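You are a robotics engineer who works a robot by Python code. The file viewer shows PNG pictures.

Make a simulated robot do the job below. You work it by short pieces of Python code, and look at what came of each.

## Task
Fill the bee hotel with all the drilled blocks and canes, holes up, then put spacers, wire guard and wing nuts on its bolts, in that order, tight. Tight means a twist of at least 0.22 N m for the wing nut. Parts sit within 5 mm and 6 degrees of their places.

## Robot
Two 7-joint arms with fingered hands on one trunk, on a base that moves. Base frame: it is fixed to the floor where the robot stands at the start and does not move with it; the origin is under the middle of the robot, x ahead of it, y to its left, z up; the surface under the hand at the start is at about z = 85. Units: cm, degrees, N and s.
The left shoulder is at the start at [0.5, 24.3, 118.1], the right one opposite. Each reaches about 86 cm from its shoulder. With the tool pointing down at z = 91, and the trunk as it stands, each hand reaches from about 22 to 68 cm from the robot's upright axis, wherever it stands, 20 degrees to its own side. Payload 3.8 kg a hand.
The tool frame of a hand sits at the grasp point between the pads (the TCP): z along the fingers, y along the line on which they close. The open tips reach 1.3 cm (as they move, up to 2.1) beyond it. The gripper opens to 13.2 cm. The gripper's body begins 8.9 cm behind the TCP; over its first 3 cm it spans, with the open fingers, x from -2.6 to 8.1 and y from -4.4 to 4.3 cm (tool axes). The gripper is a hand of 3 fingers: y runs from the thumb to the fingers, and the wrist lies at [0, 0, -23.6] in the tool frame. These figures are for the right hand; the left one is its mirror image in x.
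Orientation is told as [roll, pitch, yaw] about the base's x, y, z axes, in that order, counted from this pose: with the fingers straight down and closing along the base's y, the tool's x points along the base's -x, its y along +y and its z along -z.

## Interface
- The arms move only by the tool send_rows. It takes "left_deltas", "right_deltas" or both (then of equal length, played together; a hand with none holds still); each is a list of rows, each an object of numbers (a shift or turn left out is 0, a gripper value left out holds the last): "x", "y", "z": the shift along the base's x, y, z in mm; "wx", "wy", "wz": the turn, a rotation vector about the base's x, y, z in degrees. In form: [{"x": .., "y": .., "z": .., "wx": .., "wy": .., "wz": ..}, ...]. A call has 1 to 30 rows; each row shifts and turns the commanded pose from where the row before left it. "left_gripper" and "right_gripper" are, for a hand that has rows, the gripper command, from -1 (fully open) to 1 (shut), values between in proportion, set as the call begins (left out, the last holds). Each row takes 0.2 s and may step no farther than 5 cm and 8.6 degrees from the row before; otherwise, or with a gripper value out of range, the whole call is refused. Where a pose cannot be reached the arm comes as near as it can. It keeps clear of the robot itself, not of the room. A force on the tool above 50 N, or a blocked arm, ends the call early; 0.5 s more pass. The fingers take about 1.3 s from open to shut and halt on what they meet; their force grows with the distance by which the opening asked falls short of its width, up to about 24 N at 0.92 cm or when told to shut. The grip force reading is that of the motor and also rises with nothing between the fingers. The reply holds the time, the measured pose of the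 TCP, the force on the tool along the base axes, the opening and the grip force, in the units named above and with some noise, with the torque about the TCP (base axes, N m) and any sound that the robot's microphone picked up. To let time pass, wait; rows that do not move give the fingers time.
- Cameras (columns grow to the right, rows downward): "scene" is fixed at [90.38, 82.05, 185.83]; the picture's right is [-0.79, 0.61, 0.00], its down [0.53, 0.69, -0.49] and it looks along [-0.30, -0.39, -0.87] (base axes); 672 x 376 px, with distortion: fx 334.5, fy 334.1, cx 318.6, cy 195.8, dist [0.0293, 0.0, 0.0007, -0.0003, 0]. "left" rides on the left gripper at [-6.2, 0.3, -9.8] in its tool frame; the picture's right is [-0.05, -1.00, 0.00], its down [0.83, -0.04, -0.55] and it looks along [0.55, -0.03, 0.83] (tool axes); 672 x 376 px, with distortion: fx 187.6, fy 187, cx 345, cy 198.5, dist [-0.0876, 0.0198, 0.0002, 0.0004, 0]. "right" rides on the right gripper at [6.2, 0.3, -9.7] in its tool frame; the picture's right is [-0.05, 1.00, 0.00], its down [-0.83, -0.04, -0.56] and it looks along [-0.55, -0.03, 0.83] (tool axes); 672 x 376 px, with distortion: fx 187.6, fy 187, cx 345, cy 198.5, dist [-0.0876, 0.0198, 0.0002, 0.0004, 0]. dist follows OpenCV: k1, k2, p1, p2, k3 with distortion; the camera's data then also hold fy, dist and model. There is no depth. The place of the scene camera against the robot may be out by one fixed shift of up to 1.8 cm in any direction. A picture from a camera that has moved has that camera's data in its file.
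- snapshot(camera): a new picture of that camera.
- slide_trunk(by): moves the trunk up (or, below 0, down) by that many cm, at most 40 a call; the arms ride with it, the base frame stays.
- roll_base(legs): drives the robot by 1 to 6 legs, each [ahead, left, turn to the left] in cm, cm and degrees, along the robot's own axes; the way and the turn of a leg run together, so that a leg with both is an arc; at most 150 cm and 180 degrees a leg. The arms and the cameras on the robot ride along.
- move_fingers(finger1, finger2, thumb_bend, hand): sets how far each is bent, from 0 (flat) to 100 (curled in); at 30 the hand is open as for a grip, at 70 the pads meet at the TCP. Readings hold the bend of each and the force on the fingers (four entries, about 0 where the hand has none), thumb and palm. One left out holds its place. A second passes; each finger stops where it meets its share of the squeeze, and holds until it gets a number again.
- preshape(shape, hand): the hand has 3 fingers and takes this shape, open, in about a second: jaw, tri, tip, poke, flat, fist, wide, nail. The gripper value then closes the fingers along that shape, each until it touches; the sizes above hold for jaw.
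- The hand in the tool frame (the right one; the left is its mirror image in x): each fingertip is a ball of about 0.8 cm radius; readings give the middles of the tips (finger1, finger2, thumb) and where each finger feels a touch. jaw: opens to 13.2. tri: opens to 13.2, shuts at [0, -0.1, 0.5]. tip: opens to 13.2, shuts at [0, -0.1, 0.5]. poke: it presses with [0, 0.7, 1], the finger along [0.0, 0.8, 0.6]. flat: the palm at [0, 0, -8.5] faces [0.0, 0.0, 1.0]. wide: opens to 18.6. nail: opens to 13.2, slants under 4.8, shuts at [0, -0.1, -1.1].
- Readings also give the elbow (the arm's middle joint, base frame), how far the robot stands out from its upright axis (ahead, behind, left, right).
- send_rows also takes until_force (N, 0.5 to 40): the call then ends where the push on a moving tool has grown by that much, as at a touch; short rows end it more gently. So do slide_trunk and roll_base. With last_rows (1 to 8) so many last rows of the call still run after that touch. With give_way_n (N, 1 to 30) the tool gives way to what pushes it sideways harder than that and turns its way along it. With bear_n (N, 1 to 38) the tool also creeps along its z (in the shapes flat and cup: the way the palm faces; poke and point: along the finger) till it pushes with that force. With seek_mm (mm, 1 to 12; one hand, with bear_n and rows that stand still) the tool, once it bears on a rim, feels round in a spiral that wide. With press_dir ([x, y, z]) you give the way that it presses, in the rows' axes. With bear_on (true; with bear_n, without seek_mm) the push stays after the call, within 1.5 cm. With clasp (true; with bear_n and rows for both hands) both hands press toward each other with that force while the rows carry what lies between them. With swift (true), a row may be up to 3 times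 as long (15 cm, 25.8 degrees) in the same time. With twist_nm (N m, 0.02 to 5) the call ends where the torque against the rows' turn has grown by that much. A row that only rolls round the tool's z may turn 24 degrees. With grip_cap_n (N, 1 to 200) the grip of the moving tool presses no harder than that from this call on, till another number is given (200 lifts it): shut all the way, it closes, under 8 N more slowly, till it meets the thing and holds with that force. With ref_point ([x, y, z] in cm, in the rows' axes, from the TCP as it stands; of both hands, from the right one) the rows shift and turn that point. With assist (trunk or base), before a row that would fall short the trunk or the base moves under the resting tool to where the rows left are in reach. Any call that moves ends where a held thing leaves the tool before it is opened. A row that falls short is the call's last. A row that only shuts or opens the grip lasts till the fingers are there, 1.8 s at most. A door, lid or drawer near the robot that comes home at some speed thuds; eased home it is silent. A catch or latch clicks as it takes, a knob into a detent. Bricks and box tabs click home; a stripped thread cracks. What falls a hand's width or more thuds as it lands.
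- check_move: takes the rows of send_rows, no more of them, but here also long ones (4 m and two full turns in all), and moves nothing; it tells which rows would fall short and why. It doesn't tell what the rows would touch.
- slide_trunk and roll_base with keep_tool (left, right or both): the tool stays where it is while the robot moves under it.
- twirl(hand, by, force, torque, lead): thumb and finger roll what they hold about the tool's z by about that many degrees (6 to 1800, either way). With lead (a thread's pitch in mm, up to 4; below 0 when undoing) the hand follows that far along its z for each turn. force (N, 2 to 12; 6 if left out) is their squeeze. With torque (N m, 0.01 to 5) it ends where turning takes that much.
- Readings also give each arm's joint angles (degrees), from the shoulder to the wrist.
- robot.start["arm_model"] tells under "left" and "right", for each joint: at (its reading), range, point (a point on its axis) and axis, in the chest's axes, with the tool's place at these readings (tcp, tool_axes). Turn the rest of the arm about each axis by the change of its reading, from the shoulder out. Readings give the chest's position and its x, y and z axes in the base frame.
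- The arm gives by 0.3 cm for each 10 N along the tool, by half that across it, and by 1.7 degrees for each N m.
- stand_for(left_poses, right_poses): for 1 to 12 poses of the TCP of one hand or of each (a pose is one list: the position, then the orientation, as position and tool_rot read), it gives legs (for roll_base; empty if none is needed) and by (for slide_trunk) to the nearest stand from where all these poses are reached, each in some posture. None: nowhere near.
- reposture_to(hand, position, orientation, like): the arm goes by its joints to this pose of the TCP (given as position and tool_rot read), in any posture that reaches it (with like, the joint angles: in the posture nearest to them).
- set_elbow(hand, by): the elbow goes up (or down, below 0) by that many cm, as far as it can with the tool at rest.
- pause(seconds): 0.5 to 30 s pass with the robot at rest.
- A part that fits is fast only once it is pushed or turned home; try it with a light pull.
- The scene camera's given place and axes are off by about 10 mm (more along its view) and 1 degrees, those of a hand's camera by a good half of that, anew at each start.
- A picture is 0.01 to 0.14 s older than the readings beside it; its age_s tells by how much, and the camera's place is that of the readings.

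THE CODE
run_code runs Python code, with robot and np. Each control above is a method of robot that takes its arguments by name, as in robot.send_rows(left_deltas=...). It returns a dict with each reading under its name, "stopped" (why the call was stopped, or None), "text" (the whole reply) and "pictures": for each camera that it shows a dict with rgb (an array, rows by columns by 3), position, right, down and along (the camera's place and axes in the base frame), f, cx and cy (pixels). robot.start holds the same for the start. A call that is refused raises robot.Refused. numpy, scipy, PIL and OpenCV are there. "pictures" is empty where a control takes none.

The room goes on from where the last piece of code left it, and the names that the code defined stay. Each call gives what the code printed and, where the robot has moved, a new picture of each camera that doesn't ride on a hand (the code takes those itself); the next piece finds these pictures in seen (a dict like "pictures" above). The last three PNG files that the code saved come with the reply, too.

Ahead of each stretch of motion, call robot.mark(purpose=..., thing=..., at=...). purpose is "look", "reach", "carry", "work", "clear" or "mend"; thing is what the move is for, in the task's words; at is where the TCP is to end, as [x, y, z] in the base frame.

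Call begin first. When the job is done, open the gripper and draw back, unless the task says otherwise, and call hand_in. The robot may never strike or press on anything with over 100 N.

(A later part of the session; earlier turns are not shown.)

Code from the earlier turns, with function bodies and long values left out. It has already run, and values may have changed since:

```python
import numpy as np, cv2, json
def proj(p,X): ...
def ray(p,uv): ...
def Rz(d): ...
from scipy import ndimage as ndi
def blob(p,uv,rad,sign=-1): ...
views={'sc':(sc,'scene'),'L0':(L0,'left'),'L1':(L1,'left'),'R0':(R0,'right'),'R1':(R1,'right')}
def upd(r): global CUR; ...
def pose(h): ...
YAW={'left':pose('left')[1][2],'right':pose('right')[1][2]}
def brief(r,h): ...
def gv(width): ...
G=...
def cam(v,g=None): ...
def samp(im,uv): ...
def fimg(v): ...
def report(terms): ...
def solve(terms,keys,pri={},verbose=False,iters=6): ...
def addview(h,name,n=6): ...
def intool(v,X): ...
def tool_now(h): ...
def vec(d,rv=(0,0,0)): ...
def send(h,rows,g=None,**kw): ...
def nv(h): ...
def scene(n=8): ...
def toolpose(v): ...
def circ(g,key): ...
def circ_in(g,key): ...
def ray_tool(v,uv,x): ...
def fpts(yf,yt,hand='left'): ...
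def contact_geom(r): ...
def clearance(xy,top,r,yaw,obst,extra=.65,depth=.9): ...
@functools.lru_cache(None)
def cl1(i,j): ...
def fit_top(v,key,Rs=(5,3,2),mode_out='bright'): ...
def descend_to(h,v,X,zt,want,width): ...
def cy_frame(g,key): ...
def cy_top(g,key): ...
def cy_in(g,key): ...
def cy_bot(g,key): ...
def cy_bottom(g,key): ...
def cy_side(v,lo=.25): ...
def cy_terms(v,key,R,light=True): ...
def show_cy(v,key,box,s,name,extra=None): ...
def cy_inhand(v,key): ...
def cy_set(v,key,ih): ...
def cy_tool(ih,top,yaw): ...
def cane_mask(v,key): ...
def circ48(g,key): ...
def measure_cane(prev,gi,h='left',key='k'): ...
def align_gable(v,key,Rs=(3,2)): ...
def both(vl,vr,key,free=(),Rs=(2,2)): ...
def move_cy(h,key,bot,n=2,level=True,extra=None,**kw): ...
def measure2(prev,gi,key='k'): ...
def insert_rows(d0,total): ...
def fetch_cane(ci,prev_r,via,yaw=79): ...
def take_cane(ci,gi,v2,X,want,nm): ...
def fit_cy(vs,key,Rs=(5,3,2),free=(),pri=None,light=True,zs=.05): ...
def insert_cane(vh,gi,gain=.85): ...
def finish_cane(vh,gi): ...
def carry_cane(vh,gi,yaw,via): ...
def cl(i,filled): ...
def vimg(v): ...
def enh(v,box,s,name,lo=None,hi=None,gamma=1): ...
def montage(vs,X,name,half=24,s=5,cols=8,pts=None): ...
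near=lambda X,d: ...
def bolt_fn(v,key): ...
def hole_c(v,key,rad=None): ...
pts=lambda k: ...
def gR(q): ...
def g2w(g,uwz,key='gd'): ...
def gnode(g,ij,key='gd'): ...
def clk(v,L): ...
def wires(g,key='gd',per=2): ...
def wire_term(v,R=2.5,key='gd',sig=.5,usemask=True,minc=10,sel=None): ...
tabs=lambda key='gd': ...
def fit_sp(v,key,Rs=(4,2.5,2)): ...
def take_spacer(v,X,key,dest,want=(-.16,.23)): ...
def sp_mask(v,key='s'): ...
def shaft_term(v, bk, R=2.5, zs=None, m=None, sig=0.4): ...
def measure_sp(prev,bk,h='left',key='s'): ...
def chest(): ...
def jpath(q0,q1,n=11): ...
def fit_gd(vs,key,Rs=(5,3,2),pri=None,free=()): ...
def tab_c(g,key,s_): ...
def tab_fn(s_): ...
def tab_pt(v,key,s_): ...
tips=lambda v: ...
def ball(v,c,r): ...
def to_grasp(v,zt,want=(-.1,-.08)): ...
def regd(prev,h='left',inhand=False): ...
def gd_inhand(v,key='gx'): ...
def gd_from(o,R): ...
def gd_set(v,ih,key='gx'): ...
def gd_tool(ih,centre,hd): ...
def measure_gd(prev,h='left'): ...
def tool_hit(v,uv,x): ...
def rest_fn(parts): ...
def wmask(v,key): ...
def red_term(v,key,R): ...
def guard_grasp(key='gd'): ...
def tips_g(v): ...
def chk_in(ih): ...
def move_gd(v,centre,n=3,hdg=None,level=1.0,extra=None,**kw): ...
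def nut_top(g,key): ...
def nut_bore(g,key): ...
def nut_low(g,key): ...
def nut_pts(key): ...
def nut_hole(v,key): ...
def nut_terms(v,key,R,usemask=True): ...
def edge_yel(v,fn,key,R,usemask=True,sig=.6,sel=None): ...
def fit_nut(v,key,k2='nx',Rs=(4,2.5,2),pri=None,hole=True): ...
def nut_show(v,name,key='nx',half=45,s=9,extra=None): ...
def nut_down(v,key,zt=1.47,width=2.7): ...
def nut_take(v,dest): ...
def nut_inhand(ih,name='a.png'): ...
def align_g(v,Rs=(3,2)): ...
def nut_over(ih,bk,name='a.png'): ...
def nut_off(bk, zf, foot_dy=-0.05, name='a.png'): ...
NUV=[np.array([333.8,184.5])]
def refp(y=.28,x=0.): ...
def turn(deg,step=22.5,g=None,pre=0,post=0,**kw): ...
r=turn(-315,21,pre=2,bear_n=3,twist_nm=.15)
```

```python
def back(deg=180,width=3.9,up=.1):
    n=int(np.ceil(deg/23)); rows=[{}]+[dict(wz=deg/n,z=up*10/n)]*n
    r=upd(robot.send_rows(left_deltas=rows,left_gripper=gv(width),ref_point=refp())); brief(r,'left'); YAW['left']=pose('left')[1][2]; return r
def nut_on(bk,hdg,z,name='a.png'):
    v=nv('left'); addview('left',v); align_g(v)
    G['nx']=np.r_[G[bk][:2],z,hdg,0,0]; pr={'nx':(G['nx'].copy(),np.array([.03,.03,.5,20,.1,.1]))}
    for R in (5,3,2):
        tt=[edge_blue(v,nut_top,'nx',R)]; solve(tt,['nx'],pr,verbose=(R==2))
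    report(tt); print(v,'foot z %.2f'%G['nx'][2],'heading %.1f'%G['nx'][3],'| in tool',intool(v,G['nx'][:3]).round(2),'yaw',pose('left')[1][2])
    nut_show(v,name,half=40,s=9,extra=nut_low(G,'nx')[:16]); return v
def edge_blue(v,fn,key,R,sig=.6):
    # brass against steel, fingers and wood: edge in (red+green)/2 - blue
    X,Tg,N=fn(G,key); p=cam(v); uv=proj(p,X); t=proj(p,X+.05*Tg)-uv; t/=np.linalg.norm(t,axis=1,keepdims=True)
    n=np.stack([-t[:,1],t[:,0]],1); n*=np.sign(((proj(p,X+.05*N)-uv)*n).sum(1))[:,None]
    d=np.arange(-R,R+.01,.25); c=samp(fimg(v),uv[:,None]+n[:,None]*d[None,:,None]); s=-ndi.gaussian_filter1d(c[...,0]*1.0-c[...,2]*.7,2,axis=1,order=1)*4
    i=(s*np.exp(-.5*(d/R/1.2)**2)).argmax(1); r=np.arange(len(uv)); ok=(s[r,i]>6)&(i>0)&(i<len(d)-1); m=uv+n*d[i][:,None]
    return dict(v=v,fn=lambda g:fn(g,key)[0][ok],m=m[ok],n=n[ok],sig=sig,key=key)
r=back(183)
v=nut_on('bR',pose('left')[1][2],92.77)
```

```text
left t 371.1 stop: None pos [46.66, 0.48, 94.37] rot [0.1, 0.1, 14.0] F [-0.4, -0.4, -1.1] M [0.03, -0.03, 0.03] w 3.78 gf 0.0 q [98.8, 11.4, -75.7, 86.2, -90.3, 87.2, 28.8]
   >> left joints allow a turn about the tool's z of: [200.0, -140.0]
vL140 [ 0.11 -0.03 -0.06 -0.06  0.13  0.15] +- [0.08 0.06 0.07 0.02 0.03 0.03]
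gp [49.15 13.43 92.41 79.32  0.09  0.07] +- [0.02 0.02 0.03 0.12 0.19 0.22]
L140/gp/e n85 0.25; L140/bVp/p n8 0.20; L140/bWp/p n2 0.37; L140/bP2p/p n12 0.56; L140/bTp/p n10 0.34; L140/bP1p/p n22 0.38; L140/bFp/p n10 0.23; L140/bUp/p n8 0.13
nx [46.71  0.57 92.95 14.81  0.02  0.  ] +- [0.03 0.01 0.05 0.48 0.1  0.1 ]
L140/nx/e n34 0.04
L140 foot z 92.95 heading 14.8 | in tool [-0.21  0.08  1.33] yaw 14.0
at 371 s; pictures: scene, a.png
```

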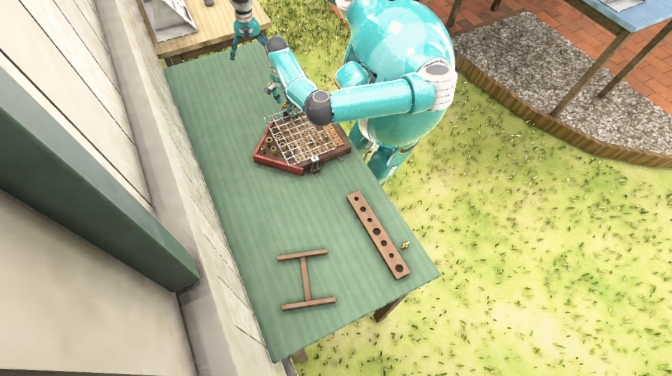

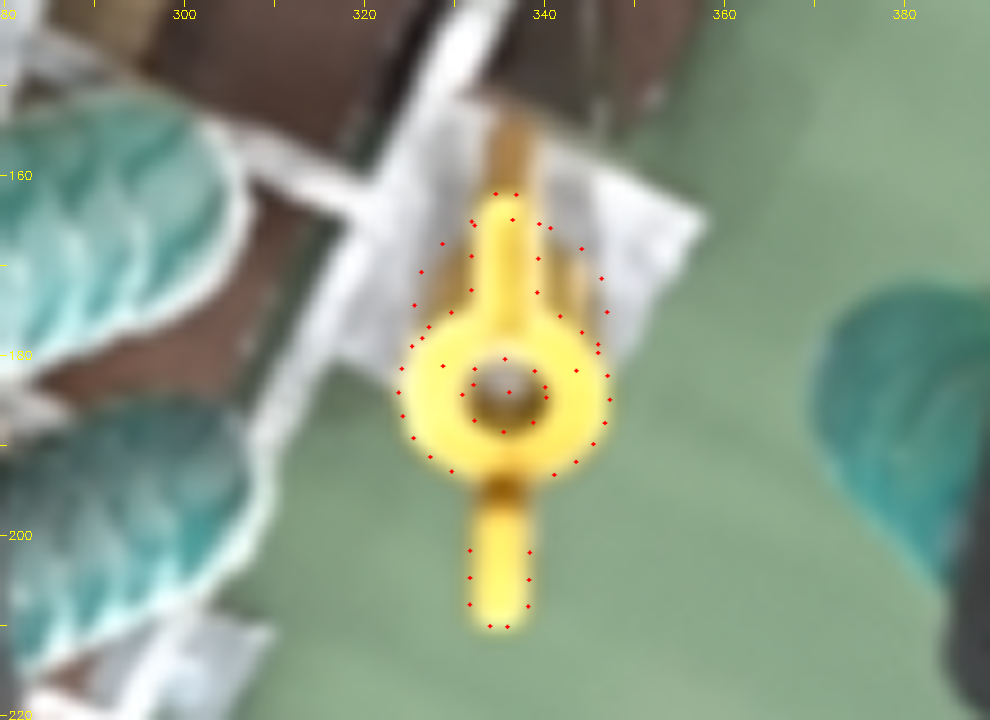

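```python
r=turn(-180,20,g=1,pre=1,bear_n=2,twist_nm=.12,grip_cap_n=11)
v=nut_on('bR',pose('left')[1][2]+3,pose('left')[0][2]-1.36)
```

```text
left t 375.6 stop: None pos [46.46, 0.89, 94.22] rot [0.4, -0.2, -166.5] F [1.0, -3.0, 1.7] M [-0.06, 0.04, 0.05] w 0.4 gf 11.3 q [99.2, 12.4, -76.7, 87.8, -90.0, 85.8, -151.0]
   >> left joints allow a turn about the tool's z of: [20.0, -320.0]
    [[-1.13, 1.04, 0.6], [1.28, 0.99, 0.53], [-0.03, -1.18, 0.36]] [6.7, 6.5, 0.0, 0.1, 9.7, 0.0] []
vL141 [ 0.02 -0.08  0.04  0.08 -0.16  0.05] +- [0.08 0.06 0.06 0.02 0.03 0.03]
gp [49.15 13.43 92.37 79.34  0.01  0.05] +- [0.02 0.03 0.03 0.11 0.13 0.18]
L141/gp/e n150 0.19; L141/bVp/p n20 0.23; L141/bWp/p n20 0.42; L141/bP2p/p n16 0.20; L141/bTp/p n20 0.41; L141/bP1p/p n6 0.64; L141/bFp/p n4 0.14; L141/bUp/p n2 0.13
nx [  46.73    0.58   92.71 -163.86    0.01    0.01] +- [0.03 0.01 0.05 0.51 0.1  0.1 ]
L141/nx/e n33 0.27
L141 foot z 92.71 heading -163.9 | in tool [-0.13  0.09  1.39] yaw -166.5
at 376 s; pictures: scene, a.png
```

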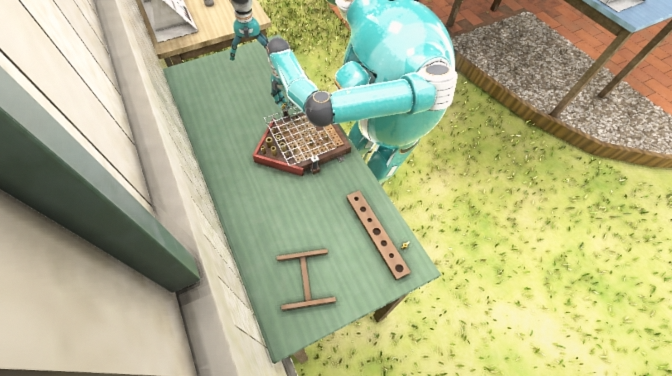

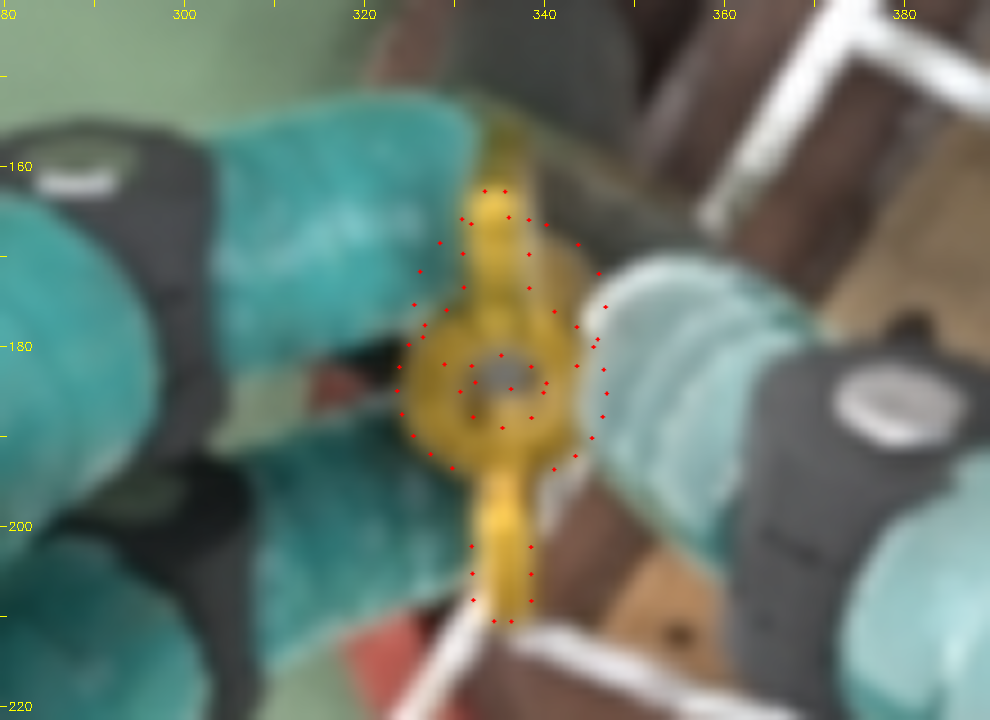

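```python
for i in range(3):
    r=back(181,up=.02)
    r=turn(-180,20,g=1,pre=1,bear_n=2,twist_nm=.12,grip_cap_n=11)
    v=nut_on('bR',pose('left')[1][2]+3,pose('left')[0][2]-1.45)
    if r['stopped'] or abs(r['left_moment'][2])>.11: break
```

```text
left t 379.3 stop: None pos [46.82, 0.43, 94.15] rot [0.2, 0.1, 15.0] F [-0.6, 1.1, -0.4] M [0.03, 0.01, 0.0] w 3.69 gf 0.0 q [100.0, 11.5, -77.3, 85.9, -88.9, 85.6, 29.6]
   >> left joints allow a turn about the tool's z of: [200.0, -140.0]
left t 383.7 stop: None pos [46.79, 0.77, 94.1] rot [0.5, 0.1, -165.2] F [1.2, -3.9, 1.7] M [-0.08, -0.04, 0.07] w 0.38 gf 10.7 q [99.6, 12.6, -77.4, 88.1, -89.8, 85.1, -149.5]
   >> left joints allow a turn about the tool's z of: [20.0, -320.0]
    [[-1.18, 1.0, 0.56], [1.12, 0.93, 0.51], [0.05, -1.09, 0.41]] [9.4, 6.8, 0.0, 0.0, 10.2, 0.0] []
vL142 [ 0.01 -0.11  0.1   0.02 -0.18 -0.06] +- [0.08 0.06 0.06 0.02 0.03 0.03]
gp [49.14 13.44 92.36 79.32 -0.02 -0.04] +- [0.02 0.03 0.03 0.12 0.13 0.19]
L142/gp/e n144 0.20; L142/bVp/p n20 0.16; L142/bWp/p n20 0.33; L142/bP2p/p n16 0.18; L142/bTp/p n18 0.36; L142/bP1p/p n6 0.49; L142/bFp/p n6 0.25
nx [  46.74    0.59   92.66 -161.43    0.01    0.01] +- [0.03 0.01 0.05 0.5  0.1  0.1 ]
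L142/nx/e n34 0.29
L142 foot z 92.66 heading -161.4 | in tool [-0.15  0.17  1.26] yaw -165.2
left t 387.4 stop: None pos [46.81, 0.56, 94.03] rot [0.0, 0.2, 15.7] F [0.2, -0.3, -0.1] M [0.03, 0.01, -0.01] w 3.77 gf 0.0 q [100.7, 11.7, -78.5, 86.0, -88.3, 84.3, 30.4]
   >> left joints allow a turn about the tool's z of: [200.0, -140.0]
left t 390.8 stop: stopped in row 5 (left hand): the torque grew by the amount asked; the commanded pose is now the measured one pos [46.35, 0.64, 93.89] rot [0.9, 0.3, -22.7] F [-1.8, -0.5, -0.9] M [0.08, -0.1, 0.02] w 0.65 gf 11.0 q [100.9, 11.3, -78.5, 86.3, -88.2, 85.1, -7.3]
   >> left joints allow a turn about the tool's z of: [160.0, -180.0]
   >> stopped in row 5 (left hand): the torque grew by the amount asked; the commanded pose is now the measured one
    [[-1.3, 1.52, 0.54], [1.17, 0.6, 0.44], [0.0, -1.08, 0.28]] [8.7, 1.2, 0.0, 0.0, 9.7, 0.1] []
vL143 [ 0.02 -0.09  0.02  0.04  0.1   0.07] +- [0.09 0.08 0.08 0.03 0.03 0.03]
gp [49.04 13.31 92.37 78.97  0.15  0.13] +- [0.02 0.03 0.03 0.12 0.15 0.19]
L143/gp/e n126 0.17; L143/bVp/p n2 0.15; L143/bWp/p n4 0.40; L143/bTp/p n2 0.40; L143/bP1p/p n26 0.27; L143/bFp/p n6 0.16; L143/bUp/p n10 0.14
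nx [46.68  0.59 92.72 -3.79  0.01 -0.  ] +- [0.02 0.01 0.05 0.5  0.1  0.1 ]
L143/nx/e n34 0.26
L143 foot z 92.72 heading -3.8 | in tool [-0.44  0.11  1.15] yaw -22.7
at 391 s; pictures: scene, a.png
```

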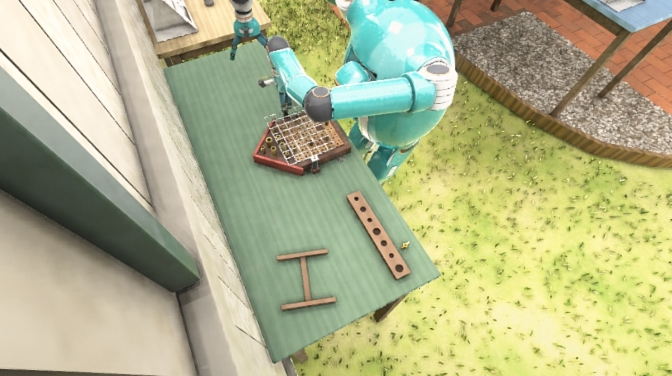

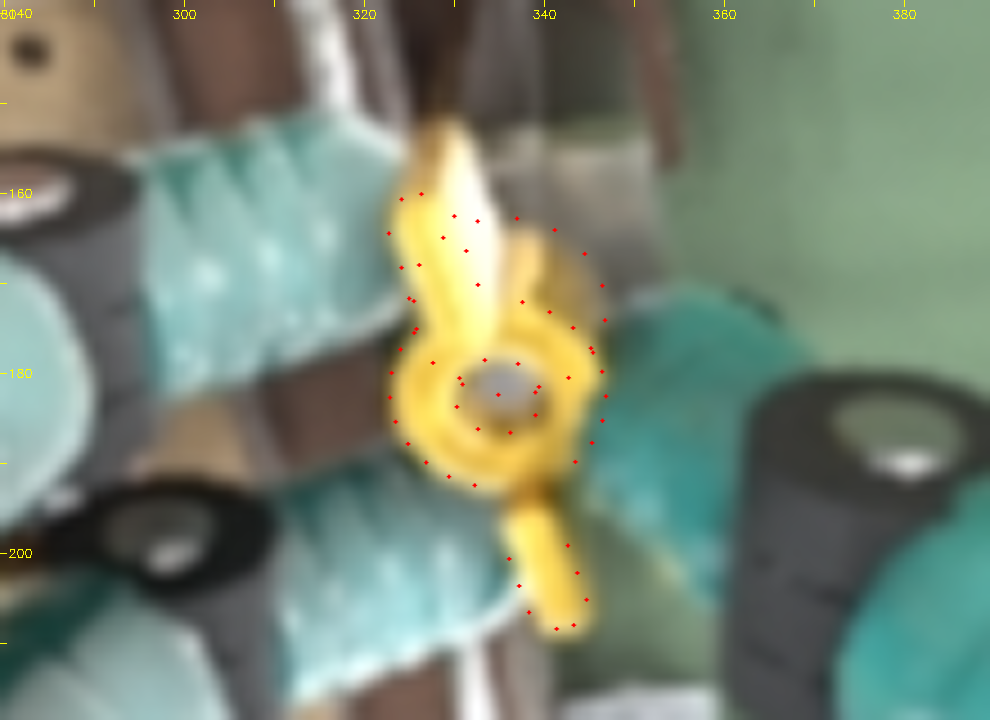

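```python
def regrip(v,lead=3,zf=1.5,width=2.9):
    # open, turn to the wings' heading and centre on the nut
    s=intool(v,G['nx'][:3]); p,T=tool_now('left'); dy=(G['nx'][3]+lead-pose('left')[1][2]+90)%180-90
    P_,Tc=toolpose(v); T2=Rz(dy)@Tc; d=G['nx'][:3]-T2@[-.12,.17,zf]-P_; print('shift',d.round(2),'turn',round(dy,1))
    rv=np.degrees(np.cross(T[:,2],[0,0,-1])); n=max(2,int(np.ceil(abs(dy)/8)))
    return send('left',[{}]+[vec(d/n,[rv[0]/n,rv[1]/n,dy/n])]*n,gv(width))
r=regrip(v,lead=2)
v=nut_on('bR',G['nx'][3],92.7)
r=turn(-20,4,g=1,pre=2,post=4,twist_nm=.33,grip_cap_n=200); print([l for l in r['text'].split('\n') if 'mean' in l])
v=nut_on('bR',G['nx'][3]-6,92.7,'b.png')
```

```text
shift [ 0.33 -0.23  0.34] turn 20.9
left t 392.8 stop: None pos [46.79, 0.36, 94.41] rot [-0.6, 0.2, -2.0] F [0.4, 0.3, 0.1] M [0.03, 0.01, 0.0] w 2.98 gf 0.0 q [100.8, 12.1, -78.1, 86.4, -88.1, 84.2, 12.8]
   >> left joints allow a turn about the tool's z of: [180.0, -160.0]
vL144 [ 0.01 -0.09 -0.1  -0.05  0.01  0.12] +- [0.08 0.07 0.07 0.02 0.03 0.03]
gp [49.07 13.31 92.38 78.93  0.    0.15] +- [0.02 0.03 0.03 0.12 0.15 0.2 ]
L144/gp/e n116 0.22; L144/bVp/p n4 0.01; L144/bP2p/p n6 0.41; L144/bTp/p n6 0.36; L144/bP1p/p n20 0.42; L144/bFp/p n14 0.19; L144/bUp/p n16 0.12
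nx [46.7   0.58 92.83 -3.48  0.01  0.  ] +- [0.03 0.01 0.05 0.48 0.1  0.1 ]
L144/nx/e n34 0.21
L144 foot z 92.83 heading -3.5 | in tool [-0.15  0.24  1.42] yaw -2.0
left t 396.3 stop: None pos [46.58, 0.38, 94.17] rot [-0.2, 0.2, -22.2] F [0.0, 0.2, 0.5] M [0.04, -0.01, 0.01] w 0.68 gf 24.4 q [100.7, 11.7, -78.1, 86.0, -88.1, 84.6, -7.4]
   >> left joints allow a turn about the tool's z of: [160.0, -180.0]
    [[-1.17, 0.94, 0.52], [1.2, 1.04, 0.4], [-0.01, -0.99, 0.35]] [11.2, 10.1, 0.0, 0.0, 21.1, 0.0] []
['left_mean force: [-0.35, 0.24, -0.08]', 'right_mean force: [-0.12, -0.12, 0.06]']
vL145 [ 0.01 -0.14  0.03 -0.01  0.05  0.11] +- [0.08 0.07 0.07 0.03 0.03 0.03]
gp [49.05 13.31 92.37 78.92  0.04  0.14] +- [0.02 0.03 0.03 0.11 0.14 0.18]
L145/gp/e n136 0.18; L145/bVp/p n2 0.26; L145/bWp/p n4 0.40; L145/bTp/p n2 0.45; L145/bP1p/p n26 0.28; L145/bFp/p n8 0.21; L145/bUp/p n22 0.16
nx [ 46.67   0.57  92.75 -22.47   0.02  -0.01] +- [0.02 0.01 0.05 0.5  0.1  0.1 ]
L145/nx/e n34 0.30
L145 foot z 92.75 heading -22.5 | in tool [-0.15  0.21  1.36] yaw -22.2
at 396 s; pictures: scene, a.png, b.png
```

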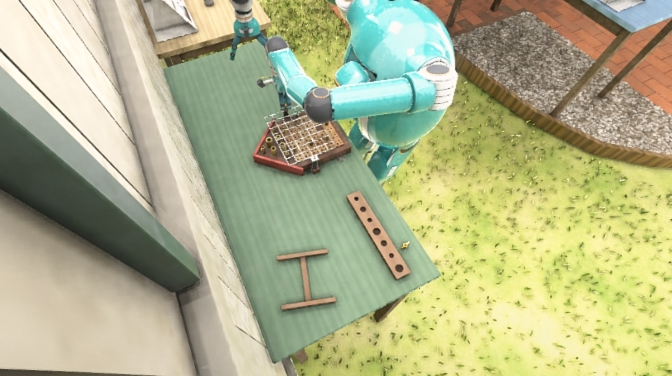

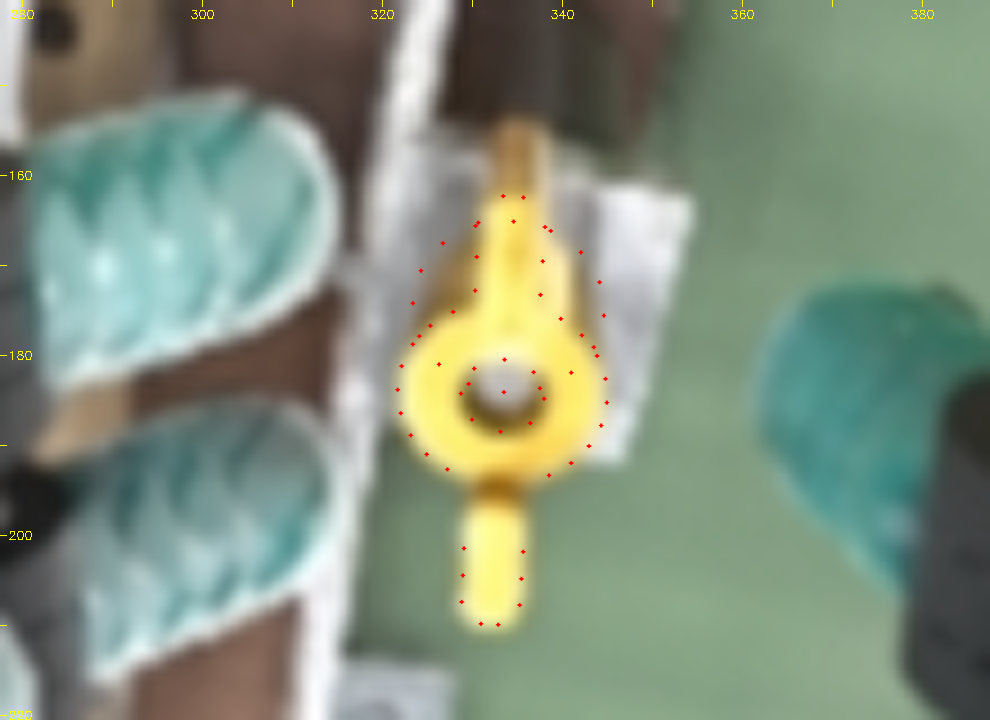

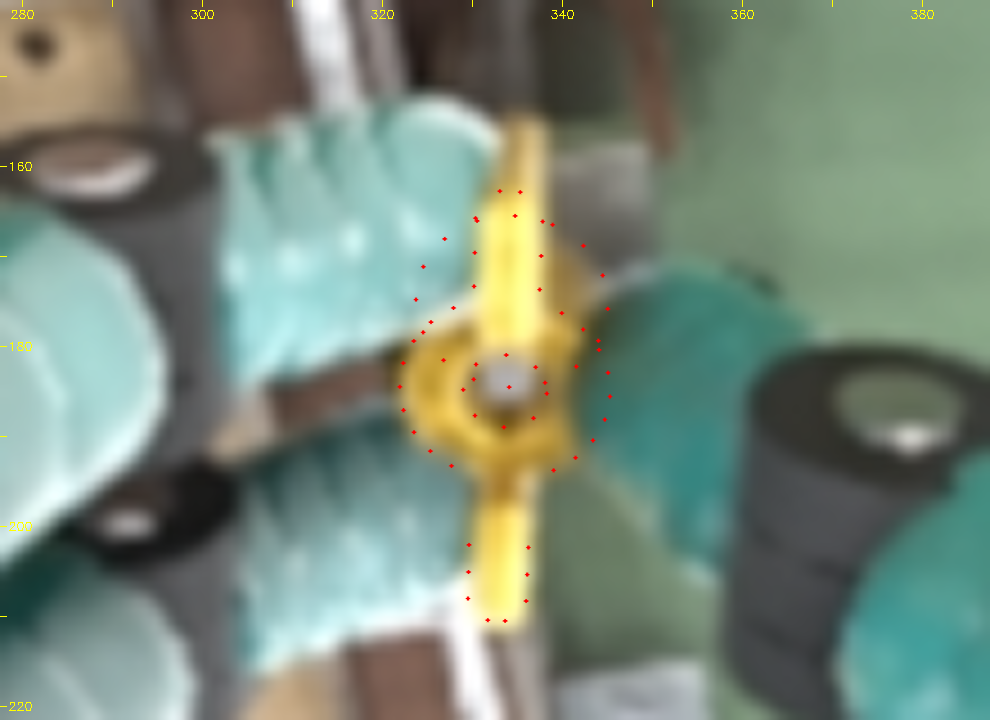

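```python
r=turn(-156,19.5,g=1,twist_nm=.1,grip_cap_n=11)
v=nut_on('bR',pose('left')[1][2]+2,92.72)
i=0
while not r['stopped'] and abs(r['left_moment'][2])<.1 and i<2:
    zf=intool(v,G['nx'][:3])[2]
    r=back(181,up=float(np.clip(1.5-zf,-.1,.12)))
    r=turn(-180,20,g=1,pre=1,twist_nm=.1,grip_cap_n=11)
    v=nut_on('bR',pose('left')[1][2]+(12 if r['stopped'] else 2),92.7); i+=1
```

```text
left t 398.3 stop: None pos [46.75, 1.0, 94.21] rot [-0.4, 0.2, -178.2] F [-2.1, 0.2, -0.1] M [0.05, 0.0, 0.0] w 0.68 gf 11.4 q [100.0, 12.1, -77.5, 87.1, -89.1, 85.8, -162.8]
   >> left joints allow a turn about the tool's z of: [0.0, -330.0]
    [[-1.2, 1.07, 0.55], [1.16, 1.02, 0.53], [0.07, -1.04, 0.34]] [5.1, 4.4, 0.0, 0.0, 9.9, 0.1] []
vL146 [-0.03 -0.1   0.06  0.03 -0.14 -0.09] +- [0.08 0.06 0.07 0.02 0.03 0.03]
gp [49.08 13.33 92.35 79.06 -0.    0.06] +- [0.02 0.03 0.02 0.1  0.13 0.16]
L146/gp/e n173 0.22; L146/bVp/p n20 0.21; L146/bWp/p n16 0.53; L146/bP2p/p n10 0.30; L146/bTp/p n12 0.34; L146/bP1p/p n6 0.30; L146/bFp/p n8 0.16; L146/bUp/p n8 0.15
nx [  46.73    0.59   92.61 -177.86    0.01    0.01] +- [0.03 0.01 0.05 0.52 0.1  0.1 ]
L146/nx/e n34 0.28
L146 foot z 92.61 heading -177.9 | in tool [-0.14  0.18  1.49] yaw -178.2
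left t 401.6 stop: None pos [46.71, 0.23, 94.34] rot [-0.4, 0.0, 2.9] F [-0.2, -0.5, 0.8] M [0.0, 0.01, 0.02] w 3.99 gf 0.1 q [101.5, 12.0, -78.8, 86.3, -87.6, 83.6, 17.9]
   >> left joints allow a turn about the tool's z of: [190.0, -150.0]
left t 406.3 stop: None pos [46.65, 0.9, 94.14] rot [-0.4, 0.1, -177.2] F [-0.9, 0.5, -0.9] M [0.0, 0.01, 0.01] w 0.77 gf 11.0 q [100.3, 12.2, -77.7, 87.1, -88.8, 85.6, -161.8]
   >> left joints allow a turn about the tool's z of: [10.0, -330.0]
    [[-1.22, 1.04, 0.46], [1.25, 1.0, 0.34], [0.06, -1.09, 0.36]] [4.4, 4.2, 0.0, 0.0, 8.4, 0.0] []
vL147 [ 0.07 -0.12  0.09  0.08 -0.   -0.09] +- [0.08 0.06 0.07 0.02 0.03 0.03]
gp [49.07 13.31 92.35 79.01  0.04  0.12] +- [0.02 0.03 0.03 0.1  0.13 0.16]
L147/gp/e n170 0.23; L147/bVp/p n20 0.20; L147/bWp/p n16 0.55; L147/bP2p/p n10 0.28; L147/bTp/p n14 0.25; L147/bP1p/p n6 0.23; L147/bFp/p n4 0.14; L147/bUp/p n2 0.10
nx [  46.72    0.59   92.47 -175.12    0.01    0.01] +- [0.03 0.01 0.05 0.53 0.1  0.1 ]
L147/nx/e n33 0.30
L147 foot z 92.47 heading -175.1 | in tool [-0.15  0.19  1.62] yaw -177.2
left t 410.2 stop: None pos [46.73, 0.31, 94.21] rot [-0.6, 0.4, 3.6] F [0.4, 0.5, -0.3] M [0.03, -0.03, 0.03] w 3.96 gf 0.0 q [100.8, 11.9, -78.3, 86.2, -88.0, 84.0, 18.3]
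   >> left joints allow a turn about the tool's z of: [190.0, -150.0]
left t 414.7 stop: None pos [46.76, 1.04, 94.03] rot [-0.8, 0.0, -176.5] F [-2.0, 2.2, 0.4] M [0.03, 0.03, 0.04] w 0.65 gf 11.0 q [100.0, 11.9, -77.5, 86.7, -88.9, 86.1, -161.4]
   >> left joints allow a turn about the tool's z of: [10.0, -330.0]
    [[-1.26, 1.1, 0.56], [1.28, 0.98, 0.39], [-0.11, -0.95, 0.42]] [3.9, 3.8, 0.0, 0.0, 9.9, 0.0] []
vL148 [-0.05 -0.    0.08 -0.02 -0.18 -0.12] +- [0.07 0.06 0.06 0.02 0.03 0.02]
gp [49.07 13.33 92.35 79.09  0.02  0.05] +- [0.02 0.03 0.02 0.1  0.13 0.16]
L148/gp/e n169 0.21; L148/bVp/p n24 0.23; L148/bWp/p n16 0.50; L148/bP2p/p n12 0.39; L148/bTp/p n10 0.36; L148/bP1p/p n6 0.23; L148/bFp/p n14 0.24; L148/bUp/p n8 0.17
nx [  46.73    0.59   92.42 -172.81    0.01    0.01] +- [0.03 0.01 0.05 0.51 0.1  0.1 ]
L148/nx/e n33 0.33
L148 foot z 92.42 heading -172.8 | in tool [-0.15  0.28  1.57] yaw -176.5
at 415 s; pictures: scene, a.png
```

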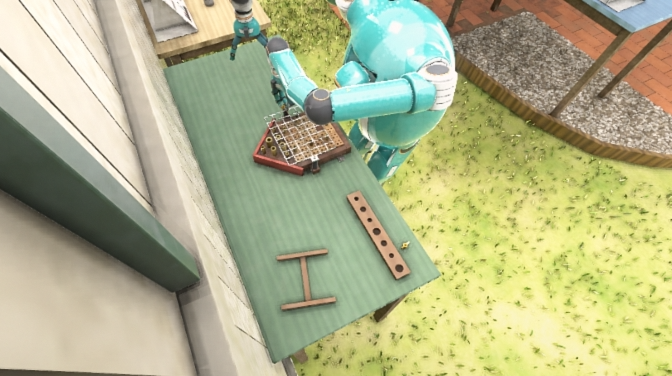

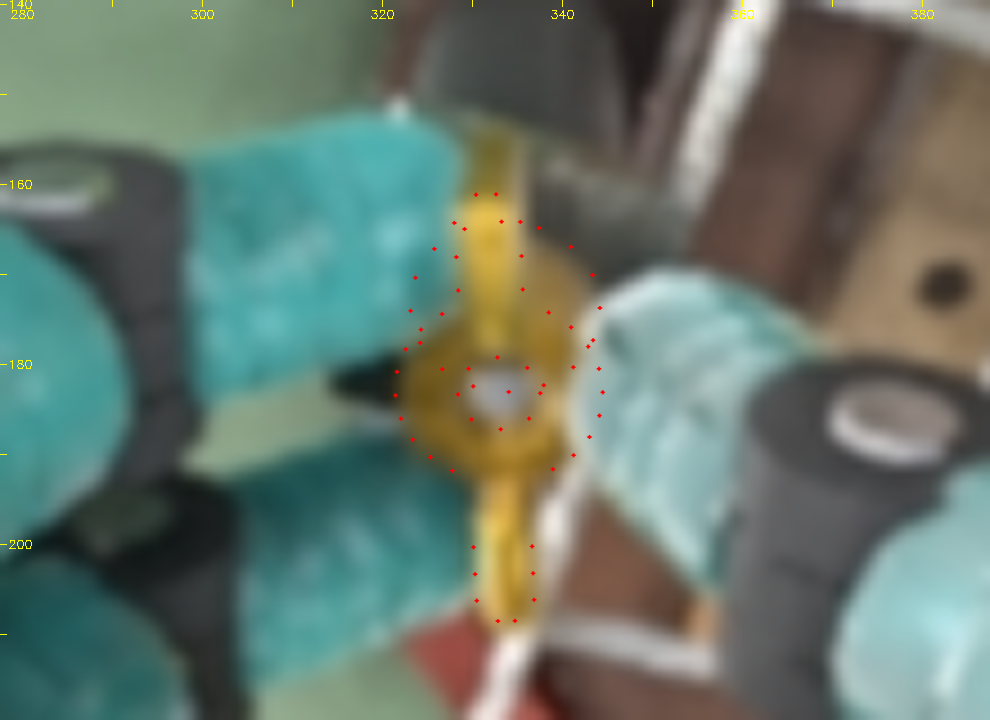

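```python
r=back(183,up=0)
v=nut_on('bR',pose('left')[1][2],92.55,'b.png')
r=turn(-180,15,g=1,pre=1,twist_nm=.1,grip_cap_n=11)
v=nut_on('bR',pose('left')[1][2]+(12 if r['stopped'] else 3),92.5)
```

```text
left t 418.0 stop: None pos [46.8, 0.34, 94.31] rot [-0.6, 0.0, 6.8] F [-0.1, -0.2, -0.3] M [0.0, 0.01, 0.0] w 4.01 gf 0.0 q [101.5, 12.1, -78.9, 86.4, -87.7, 83.5, 21.7]
   >> left joints allow a turn about the tool's z of: [190.0, -150.0]
vL149 [ 0.04 -0.12  0.03 -0.03  0.06  0.05] +- [0.08 0.06 0.07 0.02 0.03 0.03]
gp [49.07 13.31 92.38 78.9  -0.01  0.06] +- [0.02 0.02 0.03 0.12 0.17 0.21]
L149/gp/e n99 0.24; L149/bVp/p n8 0.09; L149/bWp/p n2 0.29; L149/bP2p/p n10 0.36; L149/bTp/p n6 0.44; L149/bP1p/p n18 0.29; L149/bFp/p n12 0.23; L149/bUp/p n14 0.16
nx [46.71  0.59 92.68  8.09  0.01  0.01] +- [0.03 0.01 0.05 0.48 0.1  0.1 ]
L149/nx/e n34 0.23
L149 foot z 92.68 heading 8.1 | in tool [-0.17  0.25  1.47] yaw 6.8
left t 422.4 stop: None pos [46.71, 1.0, 94.22] rot [-0.6, 0.1, -173.3] F [-0.8, 0.6, -0.5] M [-0.01, -0.04, 0.0] w 0.69 gf 11.3 q [100.2, 12.0, -77.7, 86.8, -88.7, 85.7, -158.0]
   >> left joints allow a turn about the tool's z of: [10.0, -330.0]
    [[-1.24, 1.11, 0.52], [1.19, 0.97, 0.38], [-0.01, -1.08, 0.23]] [4.8, 3.2, 0.0, 0.0, 9.7, 0.1] []
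vL150 [ 0.01 -0.06  0.12  0.09 -0.17 -0.02] +- [0.08 0.06 0.06 0.02 0.03 0.03]
gp [49.08 13.32 92.35 79.05  0.02  0.12] +- [0.02 0.03 0.03 0.1  0.13 0.17]
L150/gp/e n167 0.21; L150/bVp/p n24 0.21; L150/bWp/p n18 0.54; L150/bP2p/p n14 0.25; L150/bTp/p n12 0.48; L150/bP1p/p n6 0.26; L150/bFp/p n4 0.21; L150/bUp/p n2 0.07
nx [  46.73    0.58   92.36 -170.63    0.01    0.01] +- [0.03 0.01 0.05 0.5  0.1  0.1 ]
L150/nx/e n34 0.26
L150 foot z 92.36 heading -170.6 | in tool [-0.15  0.19  1.64] yaw -173.3
at 422 s; pictures: scene, b.png, a.png
```

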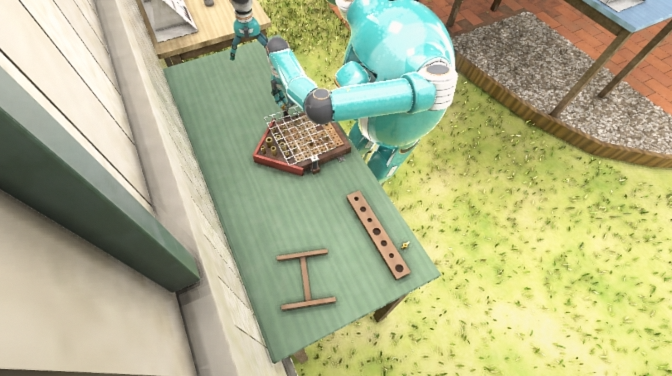

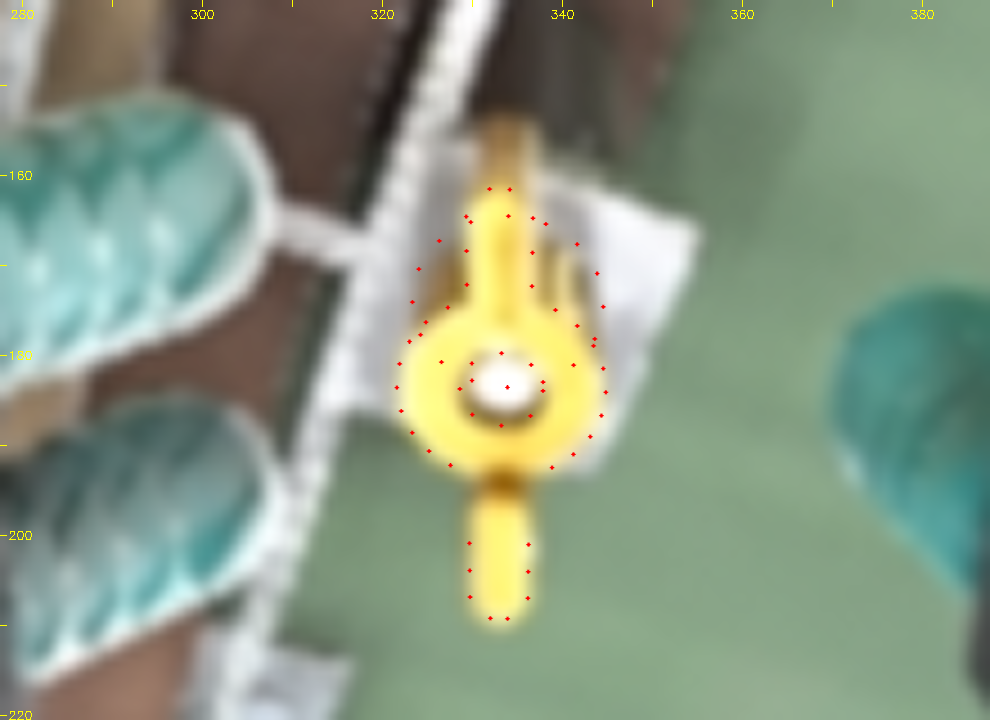

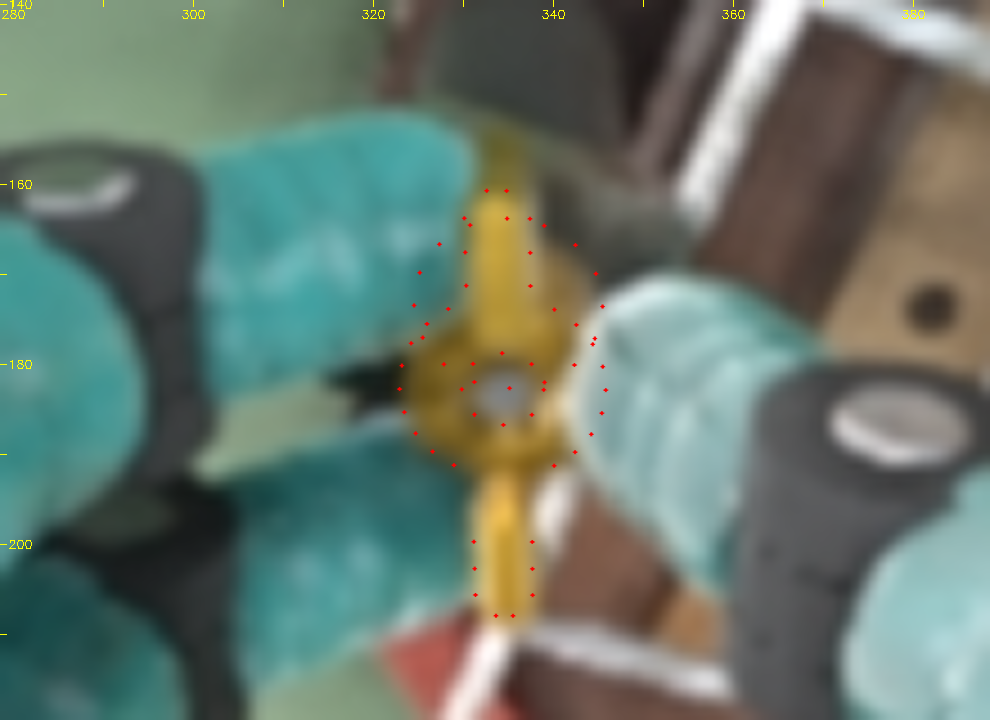

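```python
for i in range(2):
    r=back(182,up=-.08 if i==0 else 0)
    r=turn(-180,18,g=1,pre=1,twist_nm=.1,grip_cap_n=11)
    v=nut_on('bR',pose('left')[1][2]+(12 if r['stopped'] else 3),92.4)
    if r['stopped'] or abs(r['left_moment'][2])>.09: break
```

```text
left t 425.7 stop: None pos [46.9, 0.42, 94.12] rot [-0.6, 0.3, 9.1] F [-0.8, 0.6, 0.3] M [-0.02, 0.02, 0.05] w 3.82 gf 0.1 q [100.7, 12.1, -78.3, 86.5, -88.3, 83.9, 24.0]
   >> left joints allow a turn about the tool's z of: [190.0, -150.0]
left t 429.5 stop: stopped in row 9 (left hand): the torque grew by the amount asked; the commanded pose is now the measured one pos [46.5, 0.78, 94.15] rot [-0.3, 0.3, -116.9] F [0.8, 0.7, -0.1] M [-0.02, -0.02, 0.1] w 0.4 gf 11.6 q [100.2, 12.0, -77.7, 87.0, -88.7, 85.4, -101.7]
   >> left joints allow a turn about the tool's z of: [70.0, -270.0]
   >> stopped in row 9 (left hand): the torque grew by the amount asked; the commanded pose is now the measured one
    [[-1.26, 1.27, 0.55], [1.2, 0.6, 0.53], [0.05, -1.12, 0.44]] [7.5, 3.5, 0.0, 0.1, 10.6, 0.0] []
vL151 [-0.05 -0.09  0.06  0.18 -0.1  -0.01] +- [0.09 0.09 0.08 0.04 0.03 0.04]
gp [49.08 13.32 92.38 79.07  0.13  0.05] +- [0.03 0.04 0.03 0.17 0.19 0.22]
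L151/gp/e n125 0.20; L151/bVp/p n8 0.11; L151/bWp/p n8 0.28; L151/bTp/p n10 0.41; L151/bP1p/p n4 0.29
nx [ 46.72   0.63  92.37 -99.88  -0.     0.01] +- [0.02 0.02 0.05 0.53 0.1  0.1 ]
L151/nx/e n34 0.30
L151 foot z 92.37 heading -99.9 | in tool [-0.23  0.12  1.66] yaw -116.9
at 429 s; pictures: scene, a.png
```

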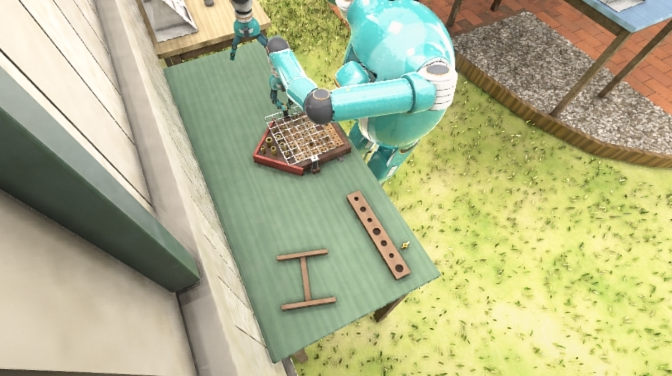

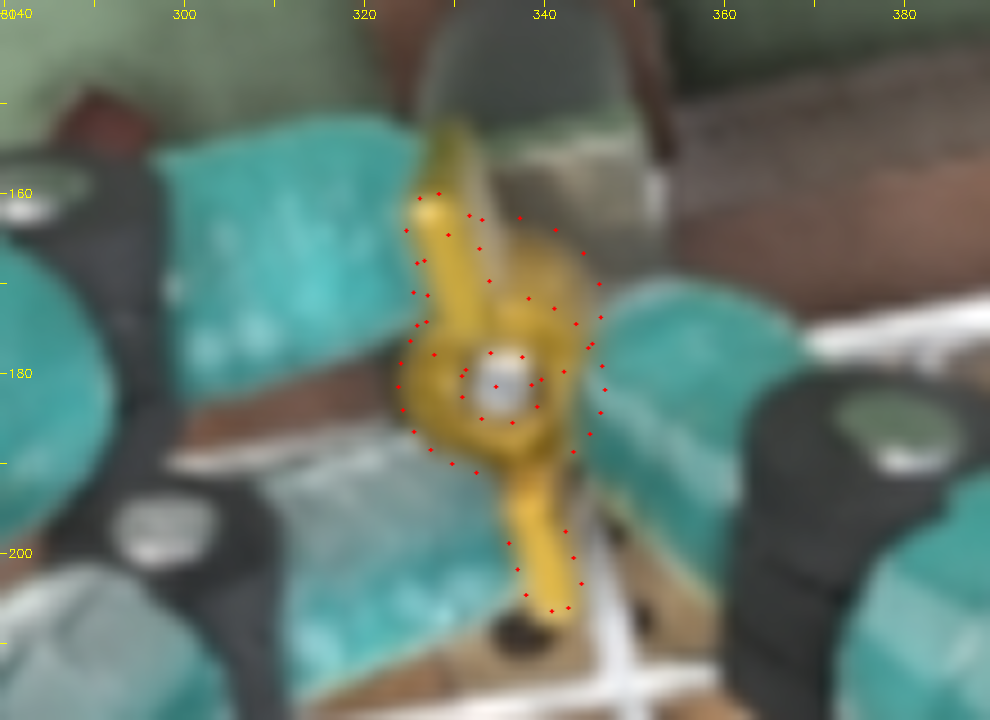

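```python
def torque(n=4):
    M=[]
    for i in range(n):
        r=upd(robot.check_move(left_deltas=[{}])) if False else None
    return M
r=turn(-9,3,g=1,pre=2,post=3,twist_nm=.26,grip_cap_n=200); print([l for l in r['text'].split('\n') if 'mean' in l])
v=nut_on('bR',G['nx'][3]-8,92.4)
```

```text
left t 431.5 stop: None pos [46.64, 0.87, 94.2] rot [0.0, 0.5, -125.5] F [2.3, 2.0, -0.2] M [-0.01, -0.06, 0.17] w 0.41 gf 23.8 q [100.2, 12.1, -77.9, 87.2, -89.0, 85.4, -110.0]
   >> left joints allow a turn about the tool's z of: [60.0, -280.0]
    [[-1.19, 1.29, 0.54], [1.25, 0.51, 0.43], [0.01, -0.94, 0.25]] [16.6, 5.4, 0.1, 0.0, 22.1, 0.0] []
['left_mean force: [1.79, 2.5, 0.65]', 'right_mean force: [-0.07, 0.01, 0.07]']
vL152 [-0.02 -0.05  0.12  0.07 -0.13  0.02] +- [0.08 0.08 0.07 0.03 0.03 0.03]
gp [49.06 13.32 92.38 79.1   0.13  0.09] +- [0.03 0.04 0.03 0.17 0.19 0.21]
L152/gp/e n118 0.19; L152/bVp/p n8 0.11; L152/bWp/p n10 0.36; L152/bP2p/p n8 0.07; L152/bTp/p n10 0.31; L152/bP1p/p n8 0.27; L152/bFp/p n2 0.36; L152/bUp/p n2 0.01
nx [  46.73    0.62   92.38 -104.1    -0.      0.02] +- [0.02 0.02 0.06 0.55 0.1  0.1 ]
L152/nx/e n33 0.49
L152 foot z 92.38 heading -104.1 | in tool [-0.34  0.13  1.6 ] yaw -125.5
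at 432 s; pictures: scene, a.png
```

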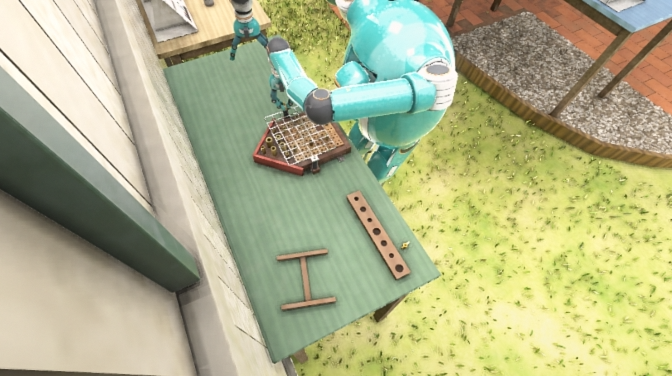

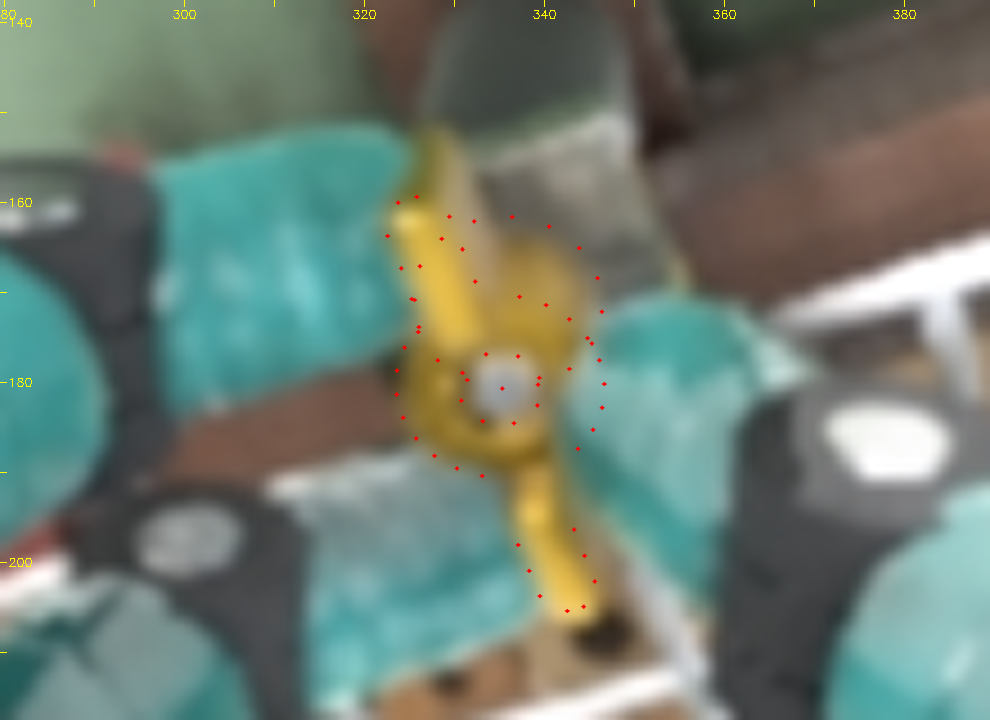

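```python
s=robot.snapshot(camera='left'); print([k for k in s if 'left' in k][:8])
def torque(n=12):
    M=[];F=[]
    for i in range(n):
        s=robot.snapshot(camera='left')
        if 'left_moment' not in s: return None
        M.append(s['left_moment']); F.append(s['left_force'])
    M=np.array(M); F=np.mean(F,0); p,T=tool_now('left'); return M.mean(0).round(3),M.std(0).round(3),F.round(1)
print(torque())
r=turn(-9,3,g=1,post=2,twist_nm=.2); print(torque())
v=nut_on('bR',G['nx'][3]-4,92.4)
```

```text
[]
None
left t 432.6 stop: None pos [46.81, 0.93, 94.12] rot [-0.1, 0.2, -134.4] F [1.0, 2.5, -0.6] M [-0.06, -0.03, 0.19] w 0.4 gf 24.4 q [100.0, 12.3, -77.7, 87.2, -89.0, 85.4, -119.1]
   >> left joints allow a turn about the tool's z of: [50.0, -290.0]
    [[-1.19, 1.3, 0.59], [1.16, 0.46, 0.36], [0.01, -0.94, 0.25]] [17.6, 4.6, 0.0, 0.0, 22.5, 0.0] []
None
vL153 [-0.04 -0.12  0.09  0.15 -0.11 -0.11] +- [0.08 0.08 0.07 0.03 0.03 0.03]
gp [49.08 13.32 92.36 79.08  0.12  0.04] +- [0.03 0.04 0.03 0.16 0.17 0.18]
L153/gp/e n123 0.20; L153/bVp/p n12 0.19; L153/bWp/p n18 0.34; L153/bP2p/p n10 0.10; L153/bTp/p n4 0.59; L153/bP1p/p n4 0.41
nx [  46.73    0.61   92.4  -111.45    0.01    0.01] +- [0.02 0.02 0.05 0.54 0.1  0.1 ]
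L153/nx/e n32 0.37
L153 foot z 92.40 heading -111.4 | in tool [-0.39  0.12  1.55] yaw -134.4
at 433 s; pictures: scene, a.png
```

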